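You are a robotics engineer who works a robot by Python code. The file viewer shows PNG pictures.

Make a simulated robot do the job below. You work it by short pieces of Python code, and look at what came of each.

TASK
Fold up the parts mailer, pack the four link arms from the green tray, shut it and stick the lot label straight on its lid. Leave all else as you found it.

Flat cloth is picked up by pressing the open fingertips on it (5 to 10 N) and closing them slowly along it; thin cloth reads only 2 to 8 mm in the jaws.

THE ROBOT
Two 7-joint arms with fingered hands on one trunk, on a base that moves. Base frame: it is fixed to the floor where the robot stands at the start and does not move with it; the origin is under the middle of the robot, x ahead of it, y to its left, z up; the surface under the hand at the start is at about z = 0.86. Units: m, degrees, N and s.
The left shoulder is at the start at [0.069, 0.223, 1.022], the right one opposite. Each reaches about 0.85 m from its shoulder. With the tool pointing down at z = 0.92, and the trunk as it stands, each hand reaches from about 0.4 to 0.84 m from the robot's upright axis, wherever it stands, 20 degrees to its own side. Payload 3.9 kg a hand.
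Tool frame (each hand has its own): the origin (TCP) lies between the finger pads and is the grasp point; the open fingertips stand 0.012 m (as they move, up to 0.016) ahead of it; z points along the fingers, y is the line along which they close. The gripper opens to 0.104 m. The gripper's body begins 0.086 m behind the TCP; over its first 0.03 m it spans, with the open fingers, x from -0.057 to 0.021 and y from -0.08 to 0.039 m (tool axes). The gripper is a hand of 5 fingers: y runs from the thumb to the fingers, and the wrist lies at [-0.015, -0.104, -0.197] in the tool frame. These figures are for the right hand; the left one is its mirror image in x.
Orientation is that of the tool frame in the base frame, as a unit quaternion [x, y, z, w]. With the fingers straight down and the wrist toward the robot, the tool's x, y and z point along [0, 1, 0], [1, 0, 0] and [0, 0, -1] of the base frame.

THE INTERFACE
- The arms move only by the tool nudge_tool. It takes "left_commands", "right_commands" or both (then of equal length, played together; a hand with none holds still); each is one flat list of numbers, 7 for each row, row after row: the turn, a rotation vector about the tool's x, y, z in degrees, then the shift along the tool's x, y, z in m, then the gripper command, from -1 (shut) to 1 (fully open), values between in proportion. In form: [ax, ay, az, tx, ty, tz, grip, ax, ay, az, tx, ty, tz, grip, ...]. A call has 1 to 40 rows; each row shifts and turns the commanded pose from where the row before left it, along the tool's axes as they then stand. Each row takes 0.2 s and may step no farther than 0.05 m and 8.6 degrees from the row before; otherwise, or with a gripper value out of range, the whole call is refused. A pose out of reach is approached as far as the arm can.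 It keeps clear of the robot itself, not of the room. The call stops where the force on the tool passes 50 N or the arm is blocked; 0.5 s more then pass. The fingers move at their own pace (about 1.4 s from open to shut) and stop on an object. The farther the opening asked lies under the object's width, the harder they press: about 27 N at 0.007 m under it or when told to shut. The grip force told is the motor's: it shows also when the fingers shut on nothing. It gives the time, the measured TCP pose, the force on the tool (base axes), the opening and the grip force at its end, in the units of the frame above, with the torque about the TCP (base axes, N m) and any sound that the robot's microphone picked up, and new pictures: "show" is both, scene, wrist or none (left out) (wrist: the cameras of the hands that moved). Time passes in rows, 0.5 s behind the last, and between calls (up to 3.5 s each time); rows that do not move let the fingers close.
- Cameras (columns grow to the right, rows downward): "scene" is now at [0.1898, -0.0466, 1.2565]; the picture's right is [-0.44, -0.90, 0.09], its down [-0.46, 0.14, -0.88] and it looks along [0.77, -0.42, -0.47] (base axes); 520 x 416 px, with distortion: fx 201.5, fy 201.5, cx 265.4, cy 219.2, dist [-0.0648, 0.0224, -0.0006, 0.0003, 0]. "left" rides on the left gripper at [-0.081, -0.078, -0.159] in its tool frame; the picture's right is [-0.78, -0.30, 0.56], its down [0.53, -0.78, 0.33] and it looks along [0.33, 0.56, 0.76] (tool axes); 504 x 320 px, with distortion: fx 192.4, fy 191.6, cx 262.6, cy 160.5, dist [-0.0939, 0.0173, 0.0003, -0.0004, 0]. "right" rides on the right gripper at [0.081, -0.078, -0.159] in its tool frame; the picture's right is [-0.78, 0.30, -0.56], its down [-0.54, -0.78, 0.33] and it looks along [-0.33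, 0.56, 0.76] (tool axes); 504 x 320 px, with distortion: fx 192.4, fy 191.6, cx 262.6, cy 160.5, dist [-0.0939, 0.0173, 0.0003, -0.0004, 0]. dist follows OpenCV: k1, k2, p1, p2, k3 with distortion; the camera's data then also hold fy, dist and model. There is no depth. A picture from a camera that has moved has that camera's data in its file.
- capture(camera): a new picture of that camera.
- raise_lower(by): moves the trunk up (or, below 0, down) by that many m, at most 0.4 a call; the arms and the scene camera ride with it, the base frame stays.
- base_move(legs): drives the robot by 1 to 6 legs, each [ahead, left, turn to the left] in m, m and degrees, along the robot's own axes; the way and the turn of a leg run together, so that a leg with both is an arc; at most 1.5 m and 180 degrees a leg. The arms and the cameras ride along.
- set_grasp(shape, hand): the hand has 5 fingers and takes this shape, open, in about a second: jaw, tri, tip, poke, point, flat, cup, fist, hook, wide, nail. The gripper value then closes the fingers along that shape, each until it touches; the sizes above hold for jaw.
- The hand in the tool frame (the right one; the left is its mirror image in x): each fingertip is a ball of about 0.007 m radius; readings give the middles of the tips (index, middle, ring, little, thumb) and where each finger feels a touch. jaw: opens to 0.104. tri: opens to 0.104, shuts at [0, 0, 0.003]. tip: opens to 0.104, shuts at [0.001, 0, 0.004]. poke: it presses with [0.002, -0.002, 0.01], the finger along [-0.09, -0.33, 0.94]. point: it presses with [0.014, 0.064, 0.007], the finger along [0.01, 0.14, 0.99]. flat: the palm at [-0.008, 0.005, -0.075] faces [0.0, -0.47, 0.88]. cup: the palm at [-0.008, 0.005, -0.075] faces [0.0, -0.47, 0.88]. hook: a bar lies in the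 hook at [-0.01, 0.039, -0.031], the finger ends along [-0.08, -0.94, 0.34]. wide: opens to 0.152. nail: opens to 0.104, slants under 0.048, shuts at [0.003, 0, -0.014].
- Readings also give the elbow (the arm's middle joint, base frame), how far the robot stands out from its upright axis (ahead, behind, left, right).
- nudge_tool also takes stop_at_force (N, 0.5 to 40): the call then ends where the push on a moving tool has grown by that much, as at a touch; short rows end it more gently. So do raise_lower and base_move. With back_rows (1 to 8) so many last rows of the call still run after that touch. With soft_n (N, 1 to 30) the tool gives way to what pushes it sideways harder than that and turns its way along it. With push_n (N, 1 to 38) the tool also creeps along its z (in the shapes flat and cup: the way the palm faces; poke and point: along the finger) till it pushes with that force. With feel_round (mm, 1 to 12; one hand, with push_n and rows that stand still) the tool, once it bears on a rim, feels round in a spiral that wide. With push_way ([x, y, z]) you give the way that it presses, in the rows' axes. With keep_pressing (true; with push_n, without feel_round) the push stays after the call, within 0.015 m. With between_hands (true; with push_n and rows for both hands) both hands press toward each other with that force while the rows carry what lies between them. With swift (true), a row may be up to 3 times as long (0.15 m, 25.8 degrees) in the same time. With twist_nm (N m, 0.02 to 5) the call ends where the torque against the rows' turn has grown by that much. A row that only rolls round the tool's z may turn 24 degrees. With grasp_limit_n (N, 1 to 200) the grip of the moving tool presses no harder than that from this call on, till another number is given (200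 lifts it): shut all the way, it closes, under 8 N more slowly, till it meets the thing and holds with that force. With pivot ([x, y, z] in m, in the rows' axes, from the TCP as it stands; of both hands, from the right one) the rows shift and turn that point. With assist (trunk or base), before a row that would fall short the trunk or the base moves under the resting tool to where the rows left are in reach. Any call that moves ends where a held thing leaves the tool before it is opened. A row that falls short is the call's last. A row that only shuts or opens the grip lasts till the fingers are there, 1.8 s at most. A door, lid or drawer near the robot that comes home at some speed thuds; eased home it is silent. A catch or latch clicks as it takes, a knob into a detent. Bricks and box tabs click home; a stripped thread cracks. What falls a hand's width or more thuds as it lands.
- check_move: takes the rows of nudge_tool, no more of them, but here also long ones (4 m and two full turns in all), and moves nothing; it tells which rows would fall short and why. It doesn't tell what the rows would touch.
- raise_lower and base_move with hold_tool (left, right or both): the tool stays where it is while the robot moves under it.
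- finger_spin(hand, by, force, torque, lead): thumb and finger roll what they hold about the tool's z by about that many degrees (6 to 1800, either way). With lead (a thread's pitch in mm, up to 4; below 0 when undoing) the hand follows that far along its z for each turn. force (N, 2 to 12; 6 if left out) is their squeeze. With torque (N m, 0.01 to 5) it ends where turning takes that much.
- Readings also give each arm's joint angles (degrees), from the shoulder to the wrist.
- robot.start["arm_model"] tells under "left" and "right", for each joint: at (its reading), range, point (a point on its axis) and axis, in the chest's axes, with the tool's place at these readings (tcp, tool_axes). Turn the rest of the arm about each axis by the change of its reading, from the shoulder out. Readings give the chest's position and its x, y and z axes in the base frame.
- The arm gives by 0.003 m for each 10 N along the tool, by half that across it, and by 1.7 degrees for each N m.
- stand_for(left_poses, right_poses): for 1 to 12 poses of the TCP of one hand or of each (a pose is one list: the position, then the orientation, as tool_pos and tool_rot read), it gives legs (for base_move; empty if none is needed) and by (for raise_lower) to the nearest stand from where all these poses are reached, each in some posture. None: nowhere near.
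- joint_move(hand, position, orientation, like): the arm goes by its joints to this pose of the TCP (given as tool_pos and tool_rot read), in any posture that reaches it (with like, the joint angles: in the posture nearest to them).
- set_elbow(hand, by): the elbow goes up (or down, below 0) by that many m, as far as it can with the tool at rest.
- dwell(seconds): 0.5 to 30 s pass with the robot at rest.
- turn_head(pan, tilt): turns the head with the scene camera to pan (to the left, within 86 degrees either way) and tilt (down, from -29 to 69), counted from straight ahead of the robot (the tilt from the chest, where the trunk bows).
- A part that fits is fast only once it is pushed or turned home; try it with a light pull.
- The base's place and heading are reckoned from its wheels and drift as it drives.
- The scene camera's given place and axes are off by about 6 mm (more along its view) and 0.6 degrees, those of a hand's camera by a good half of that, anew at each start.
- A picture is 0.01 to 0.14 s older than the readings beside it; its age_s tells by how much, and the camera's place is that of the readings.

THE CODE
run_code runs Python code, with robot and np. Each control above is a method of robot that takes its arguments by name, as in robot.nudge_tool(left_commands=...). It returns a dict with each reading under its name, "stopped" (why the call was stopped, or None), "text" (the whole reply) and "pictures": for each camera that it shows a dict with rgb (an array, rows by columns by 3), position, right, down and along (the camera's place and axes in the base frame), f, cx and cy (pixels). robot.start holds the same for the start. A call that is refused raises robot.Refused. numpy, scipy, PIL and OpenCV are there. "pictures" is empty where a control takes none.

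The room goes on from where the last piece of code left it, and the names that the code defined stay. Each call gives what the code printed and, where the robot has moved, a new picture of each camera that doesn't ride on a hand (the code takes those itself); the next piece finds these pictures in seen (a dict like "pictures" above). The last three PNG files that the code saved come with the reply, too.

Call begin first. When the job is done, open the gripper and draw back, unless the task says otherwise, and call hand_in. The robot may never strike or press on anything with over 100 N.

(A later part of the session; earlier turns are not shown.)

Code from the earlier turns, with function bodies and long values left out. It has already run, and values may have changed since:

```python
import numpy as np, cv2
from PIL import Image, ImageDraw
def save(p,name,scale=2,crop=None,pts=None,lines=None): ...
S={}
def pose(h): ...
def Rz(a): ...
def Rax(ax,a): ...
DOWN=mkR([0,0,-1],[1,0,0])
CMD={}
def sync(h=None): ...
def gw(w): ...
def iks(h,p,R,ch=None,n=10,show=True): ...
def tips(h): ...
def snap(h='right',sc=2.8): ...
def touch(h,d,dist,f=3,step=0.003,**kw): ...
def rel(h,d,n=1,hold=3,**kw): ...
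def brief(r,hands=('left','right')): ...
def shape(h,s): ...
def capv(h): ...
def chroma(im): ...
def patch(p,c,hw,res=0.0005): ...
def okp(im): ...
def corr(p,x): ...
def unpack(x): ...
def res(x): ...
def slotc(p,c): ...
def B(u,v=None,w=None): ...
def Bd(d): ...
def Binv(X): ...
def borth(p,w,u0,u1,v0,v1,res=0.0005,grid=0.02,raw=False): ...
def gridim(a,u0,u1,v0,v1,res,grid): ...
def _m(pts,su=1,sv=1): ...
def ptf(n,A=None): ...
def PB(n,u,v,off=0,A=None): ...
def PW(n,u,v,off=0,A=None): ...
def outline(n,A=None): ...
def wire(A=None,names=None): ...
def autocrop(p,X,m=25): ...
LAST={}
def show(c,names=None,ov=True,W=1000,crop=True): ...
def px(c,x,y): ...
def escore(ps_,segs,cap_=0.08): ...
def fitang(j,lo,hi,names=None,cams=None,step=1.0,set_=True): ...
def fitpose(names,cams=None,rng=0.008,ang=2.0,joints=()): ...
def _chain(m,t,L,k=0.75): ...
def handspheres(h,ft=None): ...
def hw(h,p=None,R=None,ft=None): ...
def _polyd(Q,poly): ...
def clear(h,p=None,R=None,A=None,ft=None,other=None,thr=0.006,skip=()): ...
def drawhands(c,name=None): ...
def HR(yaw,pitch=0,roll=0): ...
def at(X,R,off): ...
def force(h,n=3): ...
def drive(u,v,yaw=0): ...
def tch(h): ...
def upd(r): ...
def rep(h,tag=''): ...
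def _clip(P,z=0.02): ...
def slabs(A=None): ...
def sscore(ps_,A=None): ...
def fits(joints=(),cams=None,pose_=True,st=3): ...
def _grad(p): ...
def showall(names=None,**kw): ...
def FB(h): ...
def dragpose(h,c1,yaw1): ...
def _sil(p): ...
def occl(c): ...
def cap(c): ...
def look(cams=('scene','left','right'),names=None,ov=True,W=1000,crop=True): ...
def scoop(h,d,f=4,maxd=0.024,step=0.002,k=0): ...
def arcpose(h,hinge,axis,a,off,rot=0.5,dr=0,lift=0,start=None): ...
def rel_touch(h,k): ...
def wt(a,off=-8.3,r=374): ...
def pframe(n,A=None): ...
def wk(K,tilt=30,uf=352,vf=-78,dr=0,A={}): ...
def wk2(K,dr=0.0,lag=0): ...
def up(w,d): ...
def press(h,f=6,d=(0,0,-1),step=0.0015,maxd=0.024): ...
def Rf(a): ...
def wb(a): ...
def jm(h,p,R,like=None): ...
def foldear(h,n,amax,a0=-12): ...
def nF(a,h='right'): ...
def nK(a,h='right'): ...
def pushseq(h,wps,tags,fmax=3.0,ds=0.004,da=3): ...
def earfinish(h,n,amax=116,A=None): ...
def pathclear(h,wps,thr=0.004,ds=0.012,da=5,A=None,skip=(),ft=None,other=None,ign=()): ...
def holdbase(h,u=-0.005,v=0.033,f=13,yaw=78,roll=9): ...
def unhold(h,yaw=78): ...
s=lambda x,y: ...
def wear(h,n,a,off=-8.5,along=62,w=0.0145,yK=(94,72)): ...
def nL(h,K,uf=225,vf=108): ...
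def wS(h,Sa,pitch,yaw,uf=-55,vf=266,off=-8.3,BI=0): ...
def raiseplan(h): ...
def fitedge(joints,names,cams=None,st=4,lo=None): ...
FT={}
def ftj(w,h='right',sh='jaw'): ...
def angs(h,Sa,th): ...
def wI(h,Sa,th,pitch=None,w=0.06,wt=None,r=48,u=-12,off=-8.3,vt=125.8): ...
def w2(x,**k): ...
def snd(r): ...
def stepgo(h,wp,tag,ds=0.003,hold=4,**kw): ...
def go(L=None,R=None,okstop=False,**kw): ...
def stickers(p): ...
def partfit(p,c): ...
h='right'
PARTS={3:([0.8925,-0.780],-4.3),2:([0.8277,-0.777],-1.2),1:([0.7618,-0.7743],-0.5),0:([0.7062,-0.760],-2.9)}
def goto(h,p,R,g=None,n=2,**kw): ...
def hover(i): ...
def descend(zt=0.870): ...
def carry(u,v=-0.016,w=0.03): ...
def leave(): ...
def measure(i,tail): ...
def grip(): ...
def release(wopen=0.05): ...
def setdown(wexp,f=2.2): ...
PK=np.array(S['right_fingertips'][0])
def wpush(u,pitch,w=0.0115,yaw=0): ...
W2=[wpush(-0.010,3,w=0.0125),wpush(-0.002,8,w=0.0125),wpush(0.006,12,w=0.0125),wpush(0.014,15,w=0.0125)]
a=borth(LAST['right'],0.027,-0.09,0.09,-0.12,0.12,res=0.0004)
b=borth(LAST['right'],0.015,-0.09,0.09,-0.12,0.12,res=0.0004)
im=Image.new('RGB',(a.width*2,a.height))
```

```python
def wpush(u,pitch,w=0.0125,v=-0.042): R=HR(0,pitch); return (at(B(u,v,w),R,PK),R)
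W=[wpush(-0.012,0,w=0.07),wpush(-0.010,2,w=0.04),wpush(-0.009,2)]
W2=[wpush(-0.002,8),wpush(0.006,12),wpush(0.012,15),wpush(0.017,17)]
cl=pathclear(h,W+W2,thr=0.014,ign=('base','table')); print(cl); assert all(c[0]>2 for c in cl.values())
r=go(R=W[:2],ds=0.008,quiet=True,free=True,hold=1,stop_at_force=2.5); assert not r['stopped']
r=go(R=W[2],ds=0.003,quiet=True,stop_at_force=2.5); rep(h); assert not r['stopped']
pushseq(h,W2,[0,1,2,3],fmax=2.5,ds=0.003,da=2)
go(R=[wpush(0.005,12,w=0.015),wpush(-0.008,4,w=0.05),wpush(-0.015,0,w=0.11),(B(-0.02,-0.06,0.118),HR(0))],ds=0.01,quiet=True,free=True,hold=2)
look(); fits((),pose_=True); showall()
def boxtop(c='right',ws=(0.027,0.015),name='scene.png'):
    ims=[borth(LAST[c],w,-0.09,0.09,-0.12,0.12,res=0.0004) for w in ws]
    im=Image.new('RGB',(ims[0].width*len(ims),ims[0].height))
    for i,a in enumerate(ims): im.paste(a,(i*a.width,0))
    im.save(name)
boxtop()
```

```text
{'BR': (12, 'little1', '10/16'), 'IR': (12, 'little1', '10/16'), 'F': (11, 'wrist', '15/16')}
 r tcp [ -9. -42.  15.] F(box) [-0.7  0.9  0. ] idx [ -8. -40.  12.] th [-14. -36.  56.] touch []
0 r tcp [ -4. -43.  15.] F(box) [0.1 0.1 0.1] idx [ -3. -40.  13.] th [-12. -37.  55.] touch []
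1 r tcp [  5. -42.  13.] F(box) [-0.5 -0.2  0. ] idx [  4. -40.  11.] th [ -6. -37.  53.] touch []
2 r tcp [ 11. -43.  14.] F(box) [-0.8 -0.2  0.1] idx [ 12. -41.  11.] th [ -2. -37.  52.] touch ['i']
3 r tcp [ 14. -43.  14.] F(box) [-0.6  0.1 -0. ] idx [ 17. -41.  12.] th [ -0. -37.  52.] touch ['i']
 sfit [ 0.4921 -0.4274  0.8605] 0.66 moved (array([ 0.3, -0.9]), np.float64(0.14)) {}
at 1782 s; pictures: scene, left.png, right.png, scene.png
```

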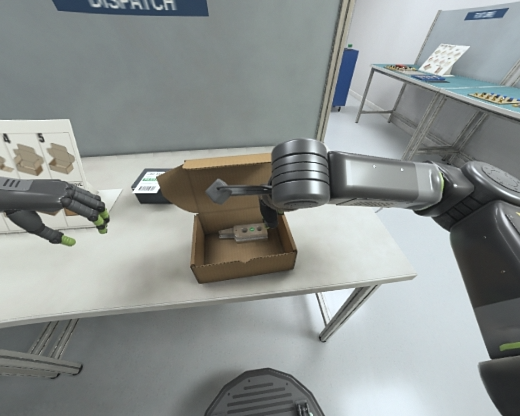

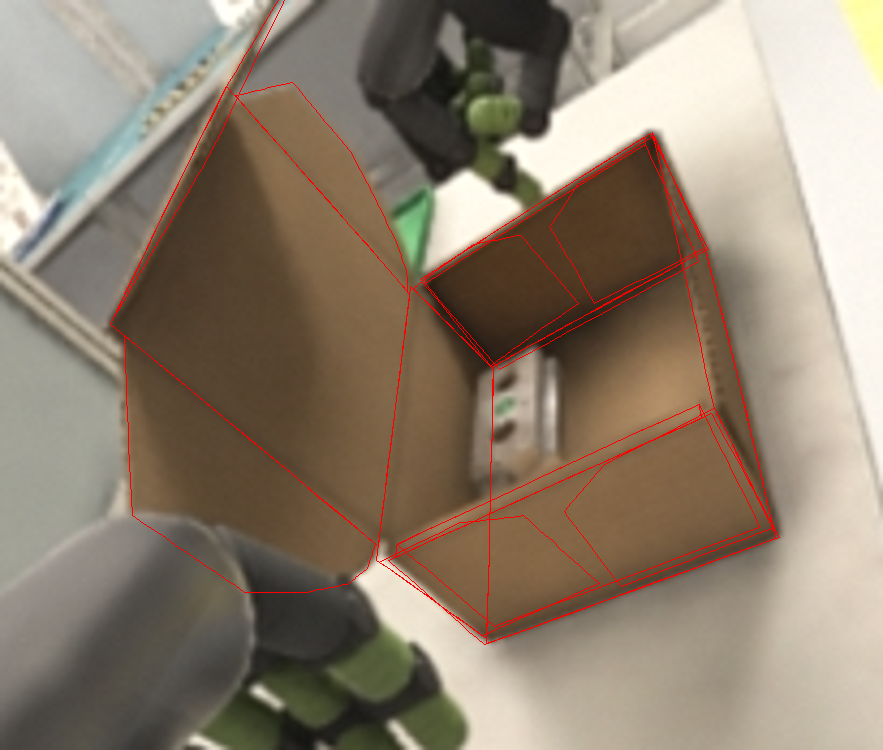

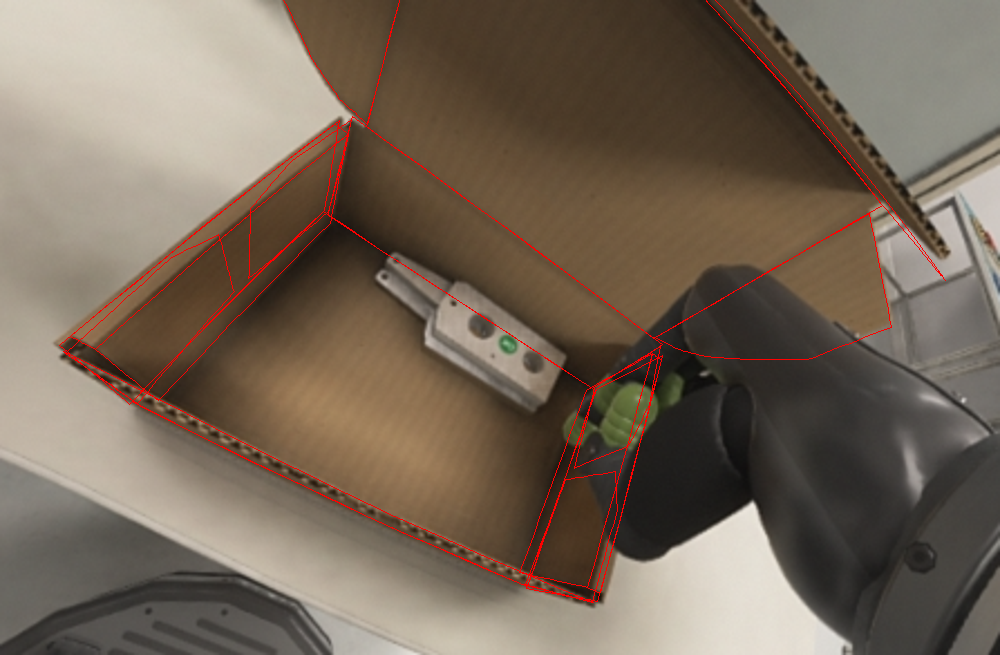

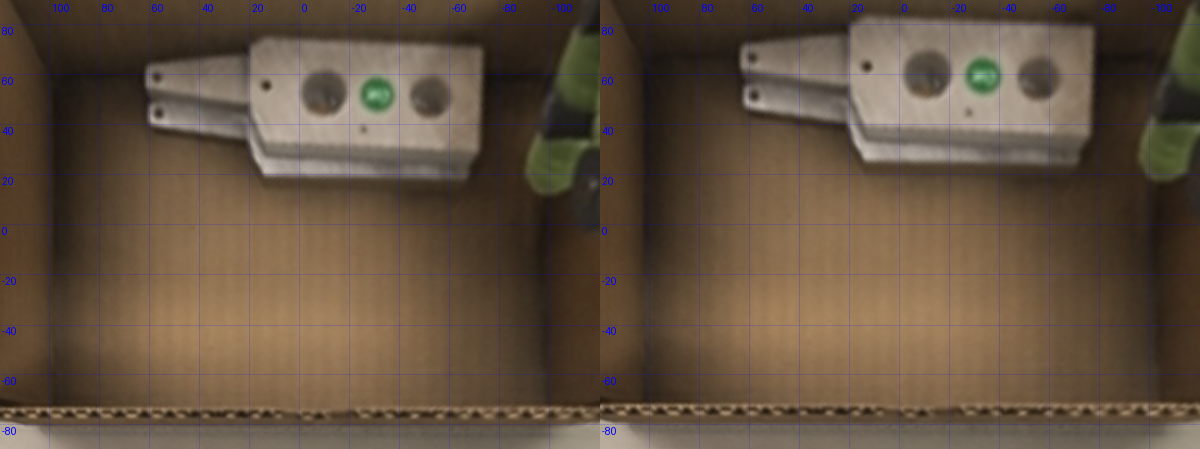

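```python
W=[(B(-0.025,-0.32,0.118),HR(8)),(np.array([0.63,-0.765,0.975]),DOWN)]
cl=pathclear('right',W,thr=0.015); print(cl); assert all(c[0]>2 for c in cl.values())
go(R=W,ds=0.022,quiet=True,free=True)
r=upd(robot.base_move(legs=[[0.07,0.0,0]],stop_at_force=6)); sync(); print(r['stopped'],S['robot x, y, heading'])
PARTS[1]=(np.array([0.7618,-0.7765]),-0.5)
measure(1,1)
c,a=PARTS[1]; hole=c+Rz(a).apply([0,0.0215-0.0112,0])[:2]
Rp=Rax([0,1,0],-18)*DOWN
goto(h,at(np.r_[hole,0.892],Rp,PK),Rp,ds=0.012); print(tips(h)[0],hole)
p=cap('right'); save(p,'right.png',4,(170,110,370,290),pts=np.array([[*tips(h)[0][:2],0.8775],[*hole,0.8775]]))
```

```text
{}
None [0.1057, -0.4204, -2.0]
  sticker [ 0.7624 -0.7898] {'all': (761.9, -763.9, 41.3, 133.5, -0.5), 'body': (761.7, -781.9, 41.3, 97.0, -0.5)}
  sticker [ 0.7616 -0.7886] {'all': (761.6, -763.1, 41.1, 132.4, -0.4), 'body': (761.4, -780.9, 41.1, 96.1, -0.4)}
(array([ 0.7621, -0.778 ]), np.float64(-0.45))
[ 0.7607 -0.7657  0.8908] [ 0.7622 -0.7677]
at 1795 s; pictures: scene, right.png
```

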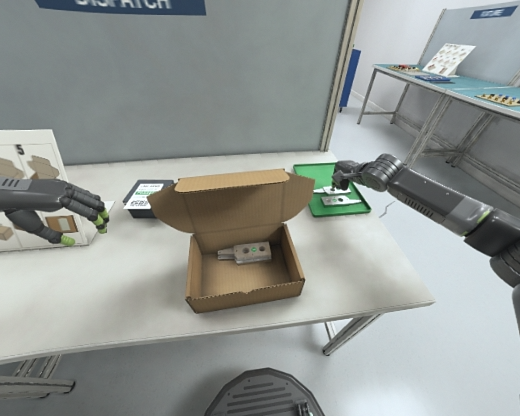

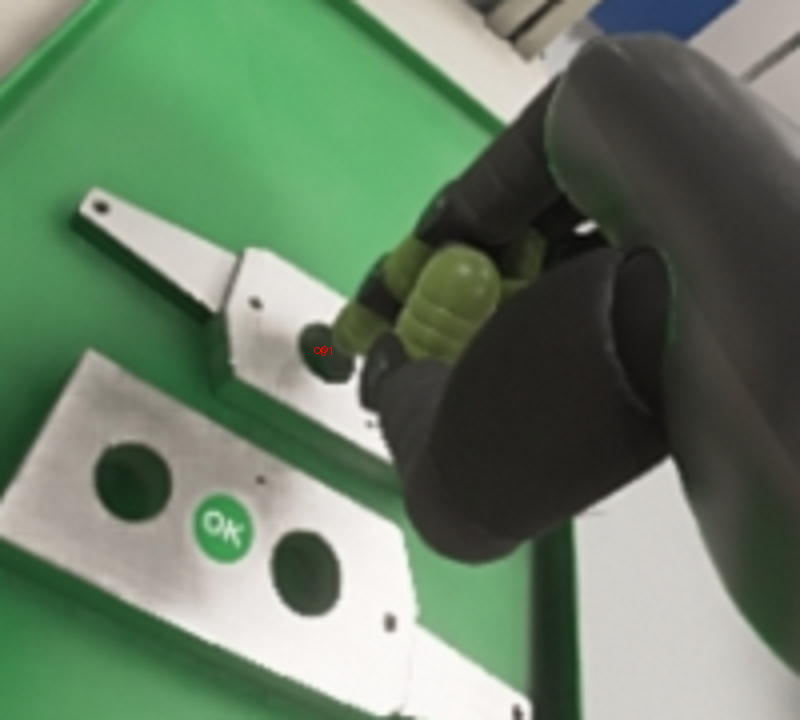

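```python
d=np.r_[hole-tips(h)[0][:2],0]*0.7
p,R=CMD[h]; go(R=(p+d,R),quiet=True,hold=1)
p,R=CMD[h]; r=go(R=(p+[0,0,0.8765-tips(h)[0][2]],R),ds=0.002,quiet=True,stop_at_force=2,hold=1); print(tips(h)[0],r['stopped'],S.get('right_touch'))
p=cap('right'); save(p,'right.png',4,(170,110,370,290))
```

```text
[ 0.7627 -0.7676  0.8752] None None
at 1798 s; pictures: scene, right.png
```

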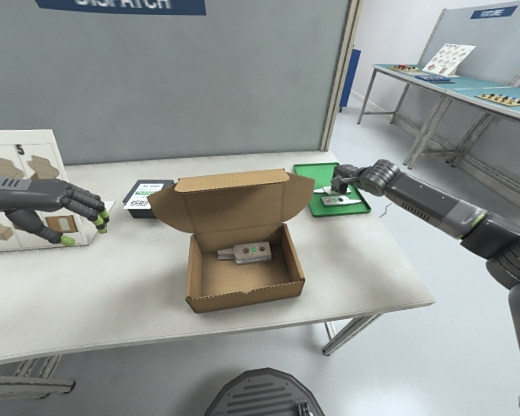

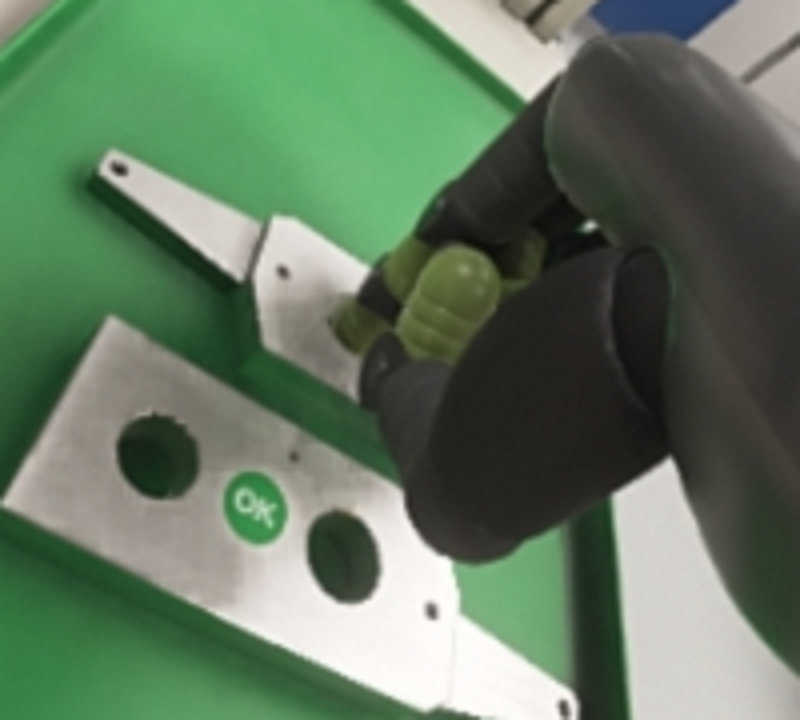

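```python
p,R=CMD[h]; r=go(R=(p+[0.019,0,0],R),ds=0.002,quiet=True,stop_at_force=3,hold=1); print(tips(h)[0],r['stopped'],S['right_contact_force'])
p,R=CMD[h]; go(R=[(p+[-0.002,0,0],R),(p+[-0.002,0,0.02],R)],ds=0.003,quiet=True,okstop=True); 
p,R=CMD[h]; assert pose(h)[0][2]>0.89
go(R=(np.array([0.76,-0.80,0.96]),DOWN),ds=0.015,quiet=True,free=True)
shape('right','tri'); go(R=(None,None,gw(0.048)),quiet=True,hold=5)
PARTS[1]=(PARTS[1][0]+[0.015,0],0)
measure(1,1)
p=hover(1)
```

```text
[ 0.7809 -0.7659  0.8761] None [0.0, 0.3, -0.2]
  sticker [ 0.7784 -0.7893] {'all': (781.2, -764.0, 41.0, 132.6, -8.0), 'body': (778.7, -781.8, 40.9, 96.5, -7.9)}
  sticker [ 0.7772 -0.7902] {'all': (780.2, -765.0, 40.8, 132.2, -7.9), 'body': (777.7, -782.6, 40.8, 96.3, -8.0)}
(array([ 0.7793, -0.7787]), np.float64(-7.95))
[ 0.7787 -0.7789  0.8965] [[0.8108, -0.7744, 0.8929], [0.8083, -0.791, 0.8925], [0.7473, -0.7748, 0.8935]]
at 1812 s; pictures: scene, right.png
```

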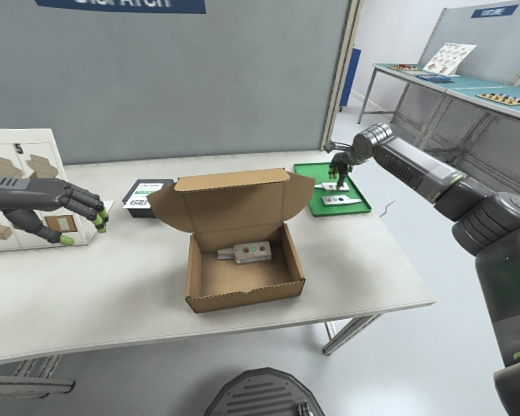

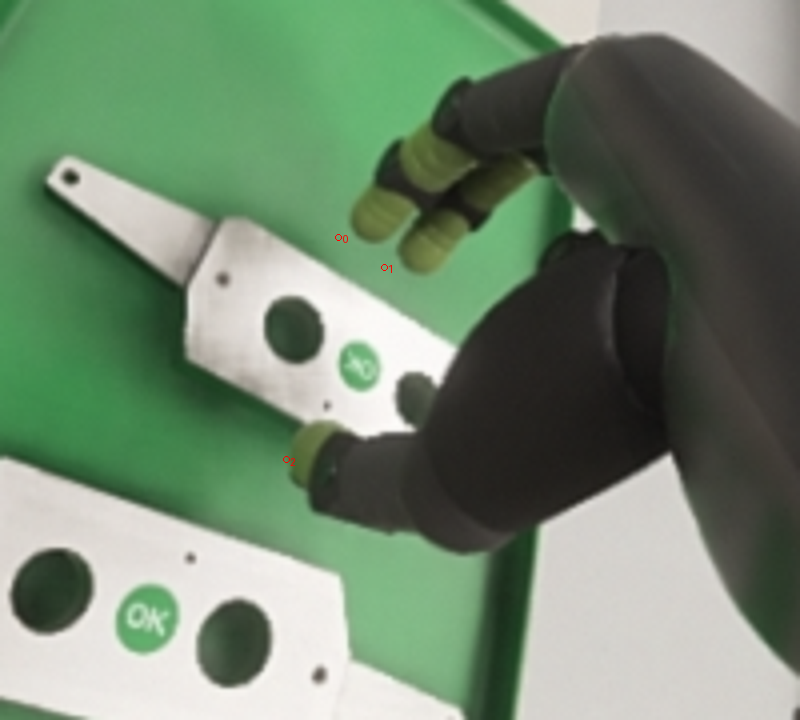

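```python
grip()
go(R=[(np.array([0.77,-0.775,0.96]),CMD[h][1]),(np.array([0.70,-0.765,0.975]),DOWN)],ds=0.02,quiet=True)
r=upd(robot.base_move(legs=[[-0.065,0.0,0]])); sync(); print(r['stopped'],S['robot x, y, heading'],pose(h)[0],S['right_gripper_width'])
look(('scene','left')); fits((),pose_=True)
W=carry(-0.017,v=0.004,w=0.045); cl=pathclear(h,W,thr=0.02,ign=('tray',)); print(cl); assert all(c[0]>2 for c in cl.values())
go(R=W[:2],ds=0.02,quiet=True,free=True,hold=1); rep(h)
look(); fits((),pose_=True)
W=carry(-0.017,v=0.004,w=0.045)
r=go(R=W[2:],ds=0.008,quiet=True,free=True,hold=1,stop_at_force=3); rep(h)
print(clear(h,B(-0.017,0.004,0.014),HR(0),ft=FT['tri'][0.045],thr=0.02))
look(); showall()
```

```text
r err [ 0.0002 -0.0003  0.0058] 0.1deg
t=1815.5 stopped=stopped in row 14 (right hand): the force on the tool changed by as much as was asked; the commanded pose now lies on the row's line, as far along as the tool got
 r p=[ 0.7791 -0.7791  0.876 ] F=[-0.3 -0.9  0.9] w=0.0487 gf=0.0 q=[ 85.  42. -76.  64.  62. -60.  31.]
  | right_touch: [[0.0133, 0.0316, 0.0113], -, -, -, -]
z [ 0.7791 -0.7791  0.876 ] stopped in row 14 (right hand): the force on the tool changed by as much as was asked; the commanded pose now lies on the row's line, as far along as the tool got [[0.0133, 0.0316, 0.0113], None, None, None, None]
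[ 0.7794 -0.7774  0.8776] 0.0358 18.2 [0.04, 0.13, 0.07] [[0.0085, 0.0222, 0.0038], [-0.0092, 0.0208, 0.0043], None, None, [0.0004, -0.0207, 0.003]]
lifted [-0.1, -0.14, -1.22] 0.0357
None [0.0421, -0.4147, -2.0] [ 0.6366 -0.7616  0.9725] 0.0357
 sfit [ 0.4936 -0.4288  0.8605] 0.78 moved (array([ 1.5, -1.4]), np.float64(0.12)) {}
{'F': (14, 'thumb2', '46/47')}
 r tcp [-20.   5. 116.] F(box) [-0.1  0.3 -1.2] idx [  6.  13. 112.] th [-44.   5. 112.] touch ['i', 'm', 't']
 sfit [ 0.492  -0.4277  0.8605] 0.62 moved (array([-1.6,  1.1]), np.float64(-0.15)) {}
 r tcp [-16.   3.  44.] F(box) [ 0.   0.  -1.5] idx [10. 12. 40.] th [-41.   2.  40.] touch ['i', 'm', 't']
{'base': '0 index3', 'F': '8 thumb2', 'table': '3 index3'}
at 1834 s; pictures: scene, scene.png, left.png, right.png
```

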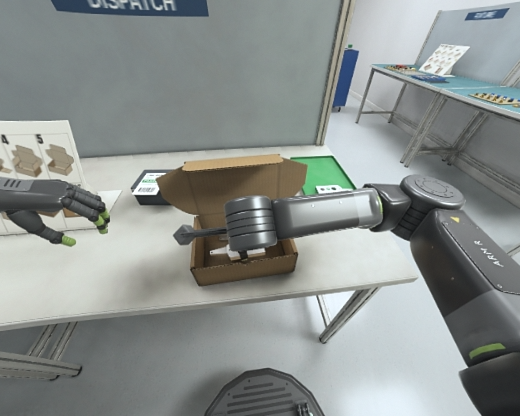

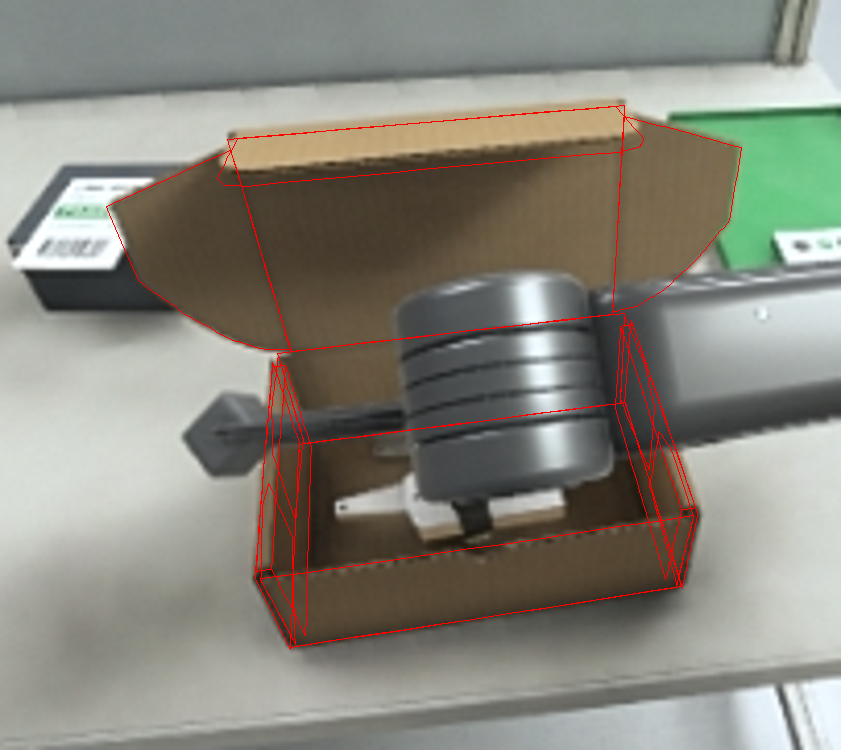

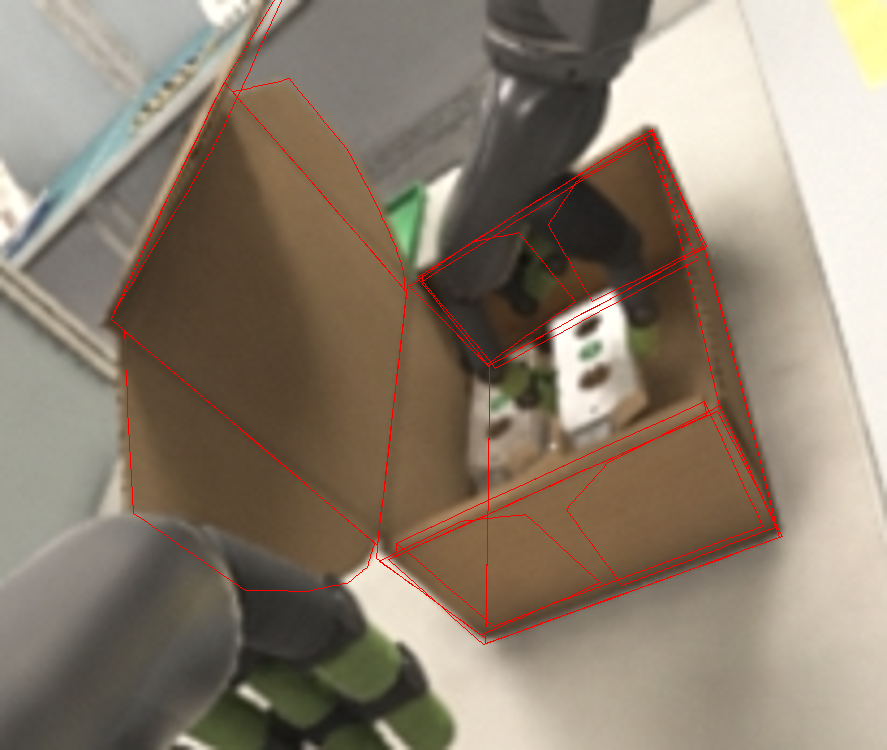

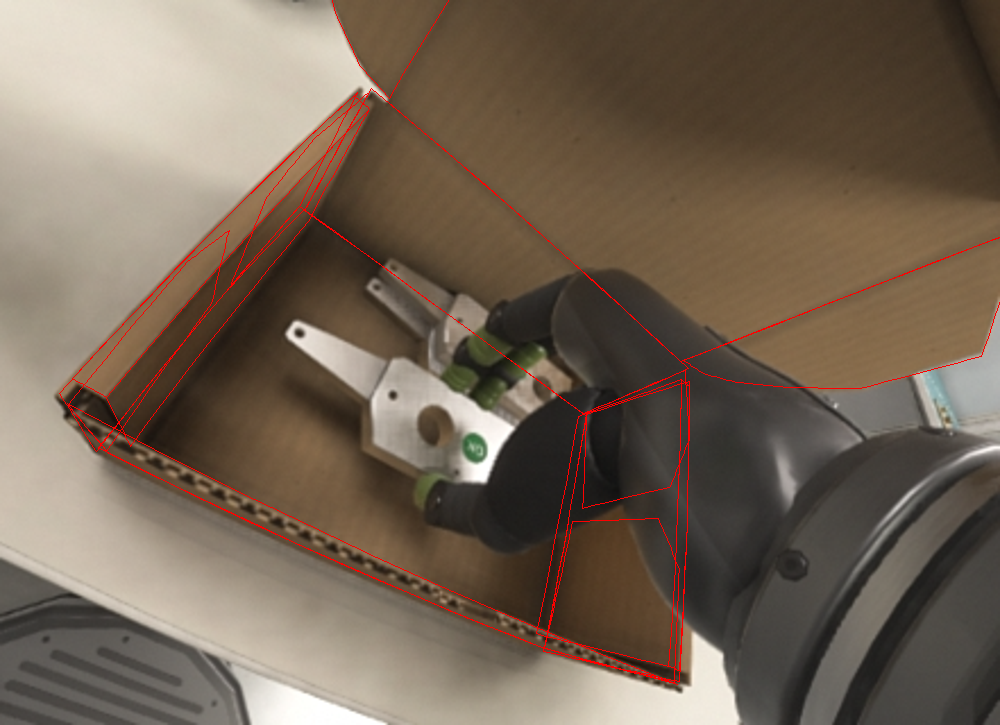

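```python
def release(wopen=0.046):
    r=go(R=(None,None,gw(wopen)),quiet=True,hold=5,okstop=True); rep('right','open')
    p,R=CMD['right']; go(R=(p+[0,0,0.002],R),quiet=True,hold=1,okstop=True)
    r=go(R=(p+Bd([0,0,0.028]),R),ds=0.005,quiet=True,hold=1); rep('right','up')
p,R=CMD[h]; go(R=(p+Bd([-0.0015,0,0]),R),quiet=True)
setdown(0.0155)
def leave(v=0.0):
    W=[(B(-0.018,v,0.08),HR(0)),(B(-0.024,v,0.114),HR(0)),(B(-0.024,-0.06,0.116),HR(0))]
    cl=pathclear('right',W,thr=0.015); print(cl); assert all(c[0]>2 for c in cl.values())
    go(R=W,ds=0.015,quiet=True,free=True,hold=2); look(); fits(('K','lid','T'),pose_=True); showall(); boxtop()
leave(0.004)
```

```text
t=1839.4 stopped=stopped in row 17 (right hand): the force on the tool changed by as much as was asked; the commanded pose now lies on the row's line, as far along as the tool got
 r p=[ 0.4737 -0.4238  0.875 ] F=[ 0.1  0.4 -0.6] w=0.0359 gf=17.9 q=[ 87.  20. -88. 118.  45. -95.  92.]
  | right_touch: [[0.0077, 0.0217, 0.0045], [-0.0091, 0.0212, 0.0033], -, -, [-0.0001, -0.0205, 0.0032]]
down r tcp [-18.   4.  14.] F(box) [ 0.1  0.4 -0.6] idx [ 7. 13. 11.] th [-45.   4.  11.] touch ['i', 'm', 't']
open r tcp [-18.   4.  15.] F(box) [-1.5 -0.2  0.5] idx [11. 12. 10.] th [-49.   3.  11.] touch ['m']
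up r tcp [-19.   3.  43.] F(box) [ 0.8  0.1 -0.2] idx [10. 11. 38.] th [-50.   3.  39.] touch []
{'F': (9, 'thumb2', '0/13')}
 sfit [ 0.4936 -0.4265  0.8605] 0.78 moved (array([1.7, 1.3]), np.float64(0.16)) {'K': 84.1, 'lid': 3.0, 'T': 76.7}
at 1847 s; pictures: scene, left.png, right.png, scene.png
```

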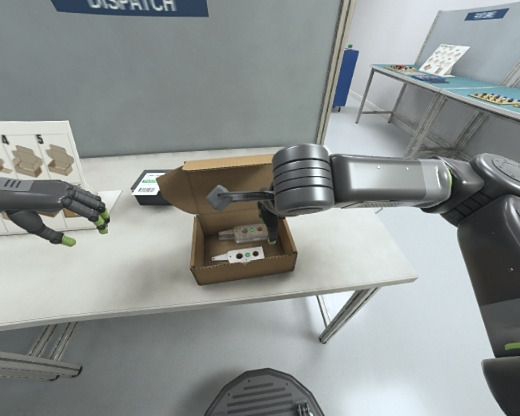

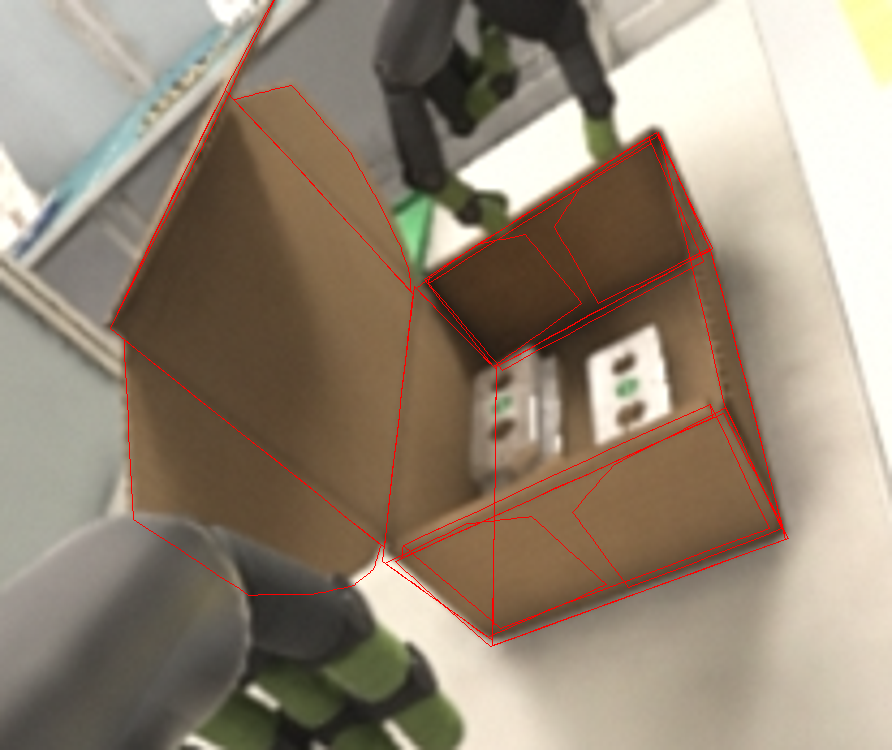

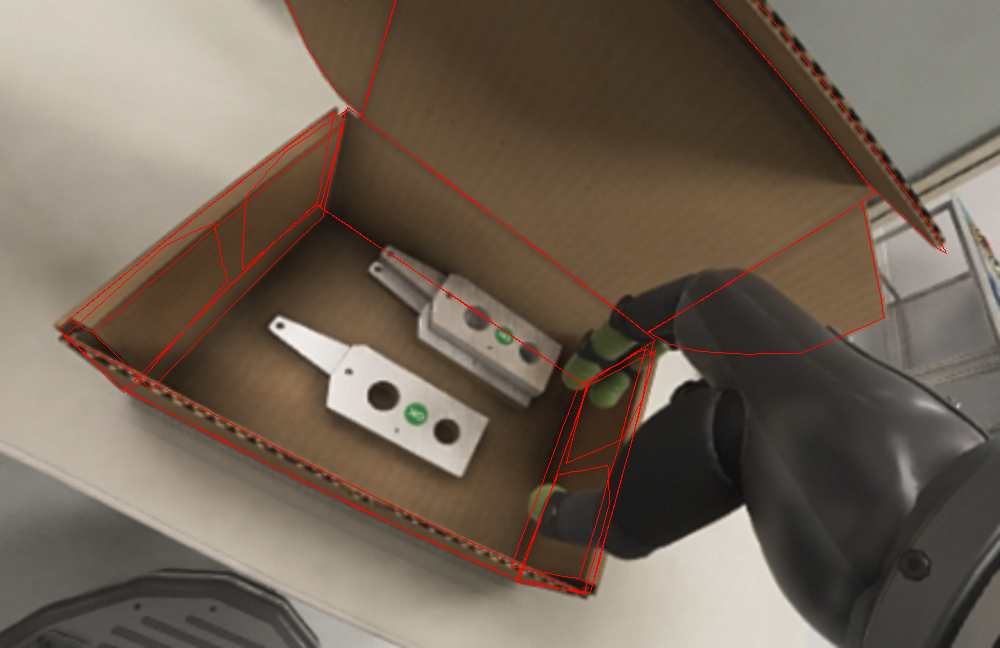

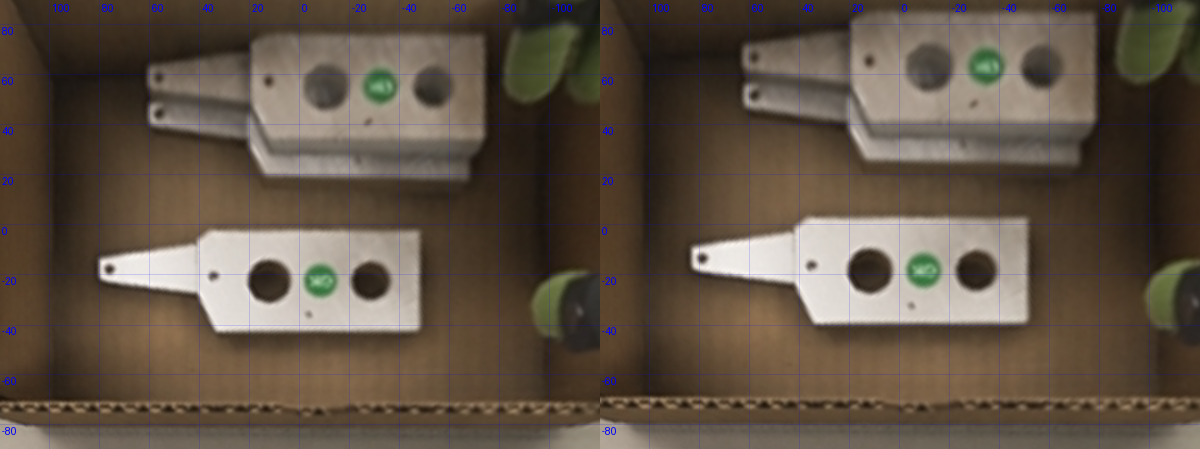

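```python
W=[(B(-0.025,-0.32,0.118),HR(8)),(np.array([0.63,-0.765,0.975]),DOWN)]
cl=pathclear('right',W,thr=0.015); print(cl); assert all(c[0]>2 for c in cl.values())
go(R=W,ds=0.022,quiet=True,free=True); go(R=(None,None,gw(0.05)),quiet=True,hold=2)
PARTS[0]=(np.array([0.7062,-0.755]),-2.9)
measure(0,-1)
p=hover(0)
```

```text
{}
  sticker [ 0.7089 -0.7512] {'all': (706.8, -776.5, 41.0, 133.3, -3.2), 'body': (707.8, -758.0, 41.0, 96.2, -3.2)}
  sticker [ 0.7078 -0.751 ] {'all': (706.3, -770.4, 41.0, 122.1, -3.3), 'body': (707.1, -757.9, 41.0, 96.7, -3.3)}
(array([ 0.7077, -0.7623]), np.float64(-3.25))
[ 0.7085 -0.7603  0.8965] [[0.7408, -0.7537, 0.8922], [0.7406, -0.7698, 0.8922], [0.6756, -0.758, 0.8944]]
at 1859 s; pictures: scene, right.png
```

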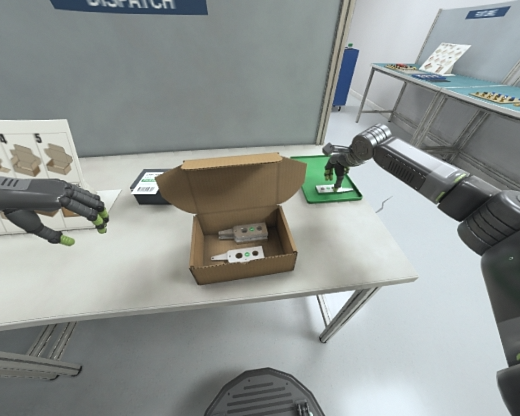

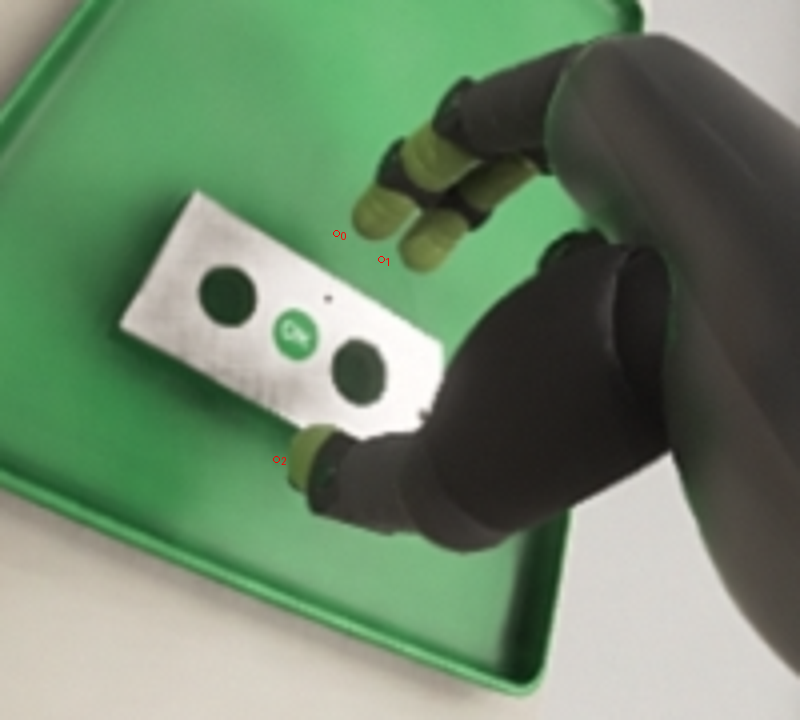

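```python
grip()
go(R=[(np.array([0.69,-0.762,0.965]),CMD[h][1]),(np.array([0.63,-0.762,0.975]),DOWN)],ds=0.02,quiet=True)
W=carry(-0.018,v=-0.002,w=0.05); cl=pathclear(h,W,thr=0.02,ign=('tray',)); print(cl); assert all(c[0]>2 for c in cl.values())
go(R=W[:2],ds=0.02,quiet=True,free=True,hold=1); rep(h)
r=go(R=W[2:],ds=0.008,quiet=True,free=True,hold=1,stop_at_force=3); rep(h)
look(); fits((),pose_=True); showall()
```

```text
r err [-0.0001 -0.001   0.0059] 0.2deg
t=1862.2 stopped=stopped in row 14 (right hand): the force on the tool changed by as much as was asked; the commanded pose now lies on the row's line, as far along as the tool got
 r p=[ 0.7081 -0.7621  0.8761] F=[-0.6 -0.2  1. ] w=0.0503 gf=0.0 q=[ 86.  44. -79.  67.  66. -58.  28.]
  | right_touch: [[0.0133, 0.0332, 0.0119], [-0.0125, 0.0305, 0.012], -, -, -]
z [ 0.7081 -0.7621  0.8761] stopped in row 14 (right hand): the force on the tool changed by as much as was asked; the commanded pose now lies on the row's line, as far along as the tool got [[0.0133, 0.0332, 0.0119], [-0.0125, 0.0305, 0.012], None, None, None]
[ 0.7073 -0.7623  0.8762] 0.0362 17.6 [-0.06, -0.05, 0.24] [[0.0084, 0.0217, 0.0038], [-0.0087, 0.0205, 0.0029], None, None, [0.0001, -0.0211, 0.0032]]
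lifted [0.16, 0.05, -1.13] 0.035
{'F': (14, 'thumb2', '43/46')}
 r err [ 0.0009  0.0037 -0.0031] 0.4deg
 r tcp [-19.   2. 111.] F(box) [ 0.3  0.6 -1.6] idx [  7.   9. 107.] th [-45.   1. 107.] touch ['i', 'm', 't']
 r tcp [-19.  -2.  49.] F(box) [-0.8  0.5 -0.3] idx [ 7.  5. 46.] th [-45.  -3.  45.] touch ['i', 'm', 't']
 sfit [ 0.4939 -0.4266  0.8605] 0.52 moved (array([ 0.3, -0.1]), np.float64(-0.26)) {}
at 1879 s; pictures: scene, scene.png, left.png, right.png
```

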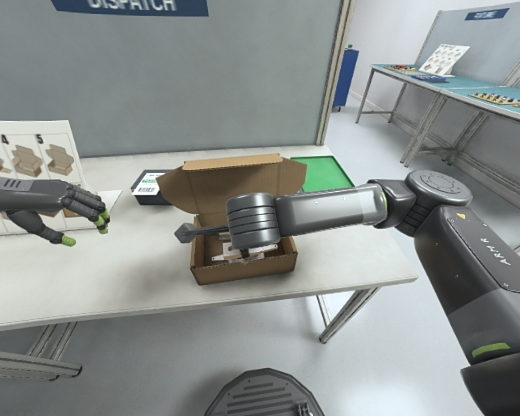

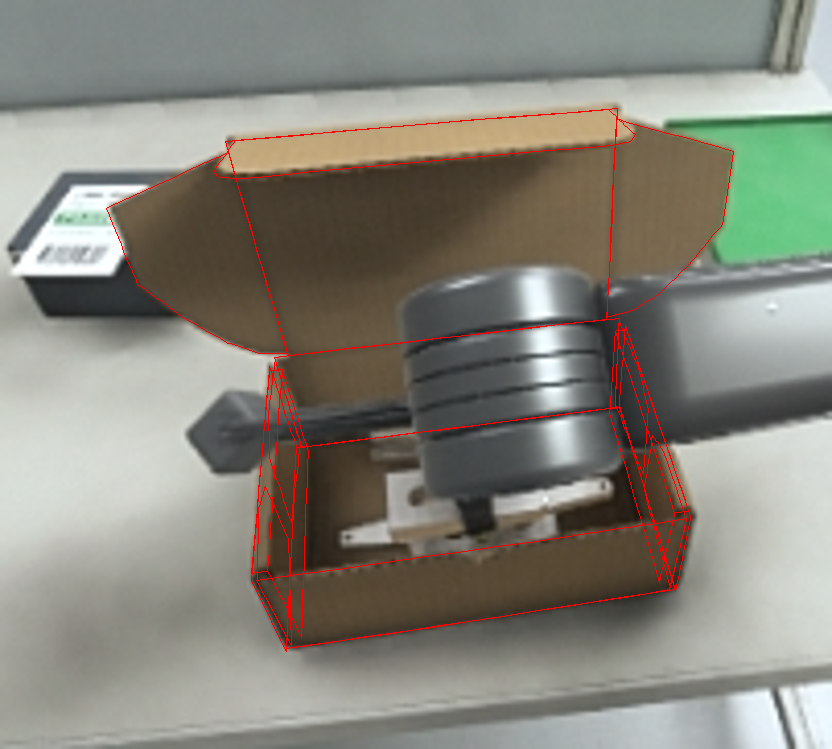

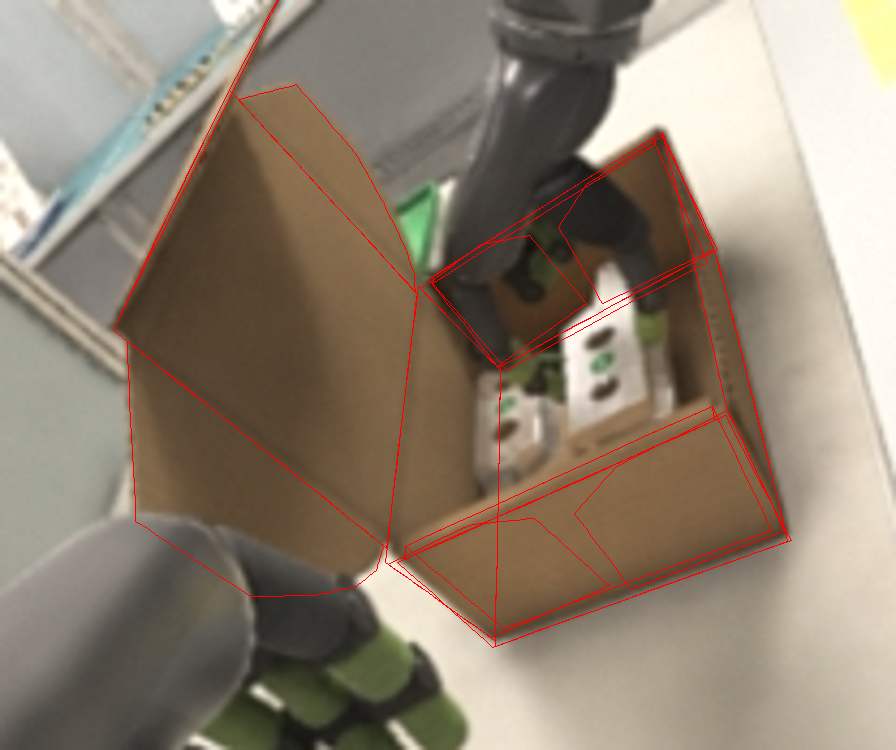

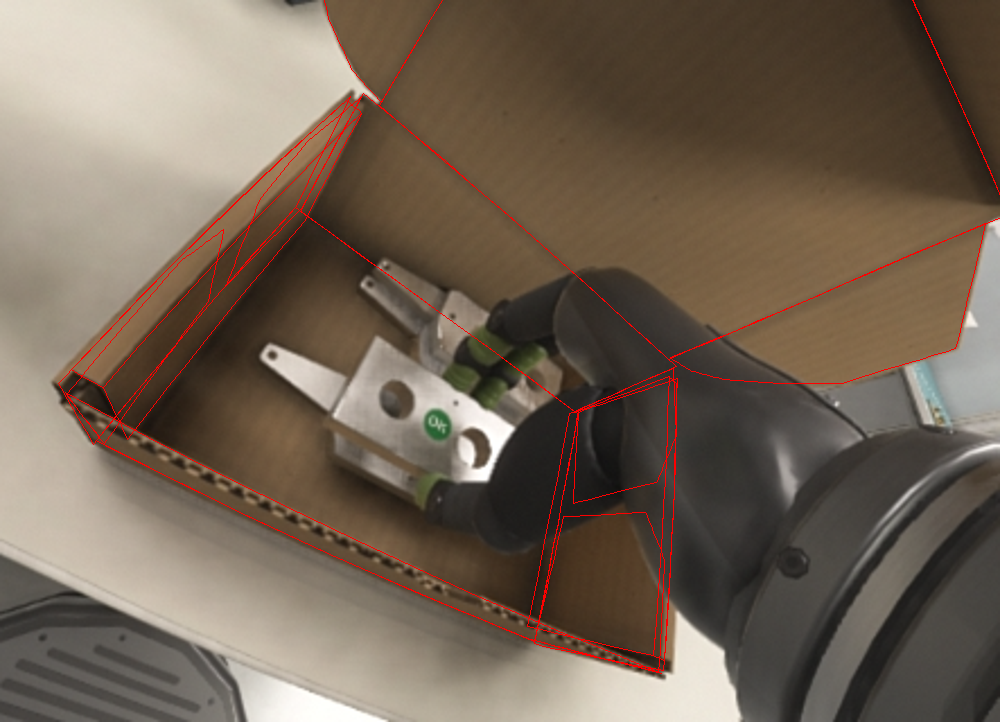

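```python
p,R=CMD[h]; go(R=(p+Bd([0.001,0,0]),R),quiet=True)
setdown(0.0262)
leave(-0.002)
```

```text
r err [0.0009 0.0019 0.0051] 0.3deg
t=1882.7 stopped=stopped in row 14 (right hand): the force on the tool changed by as much as was asked; the commanded pose now lies on the row's line, as far along as the tool got
 r p=[ 0.4772 -0.427   0.8869] F=[-0.8 -0.7  0.8] w=0.0346 gf=18.1 q=[ 89.  21. -89. 118.  47. -94.  92.]
  | right_touch: [[0.0085, 0.02, 0.0042], [-0.0094, 0.0198, 0.004], -, -, [-0.0004, -0.0217, 0.0032]]
down r tcp [-17.  -0.  26.] F(box) [-0.8 -0.7  0.8] idx [ 9.  8. 23.] th [-43.  -1.  23.] touch ['i', 'm', 't']
open r tcp [-17.  -0.  26.] F(box) [ 0.1 -0.1  0. ] idx [13.  9. 23.] th [-49.  -1.  23.] touch []
up r tcp [-16.  -0.  53.] F(box) [ 0.2 -0.4  0.5] idx [13.  8. 49.] th [-48.  -1.  49.] touch []
{'F': (10, 'thumb2', '0/11')}
 sfit [ 0.4937 -0.4279  0.8605] 0.6 moved (array([-0.2, -1.3]), np.float64(0.08)) {'K': 84.1, 'lid': 2.9, 'T': 76.5}
at 1890 s; pictures: scene, left.png, right.png, scene.png
```

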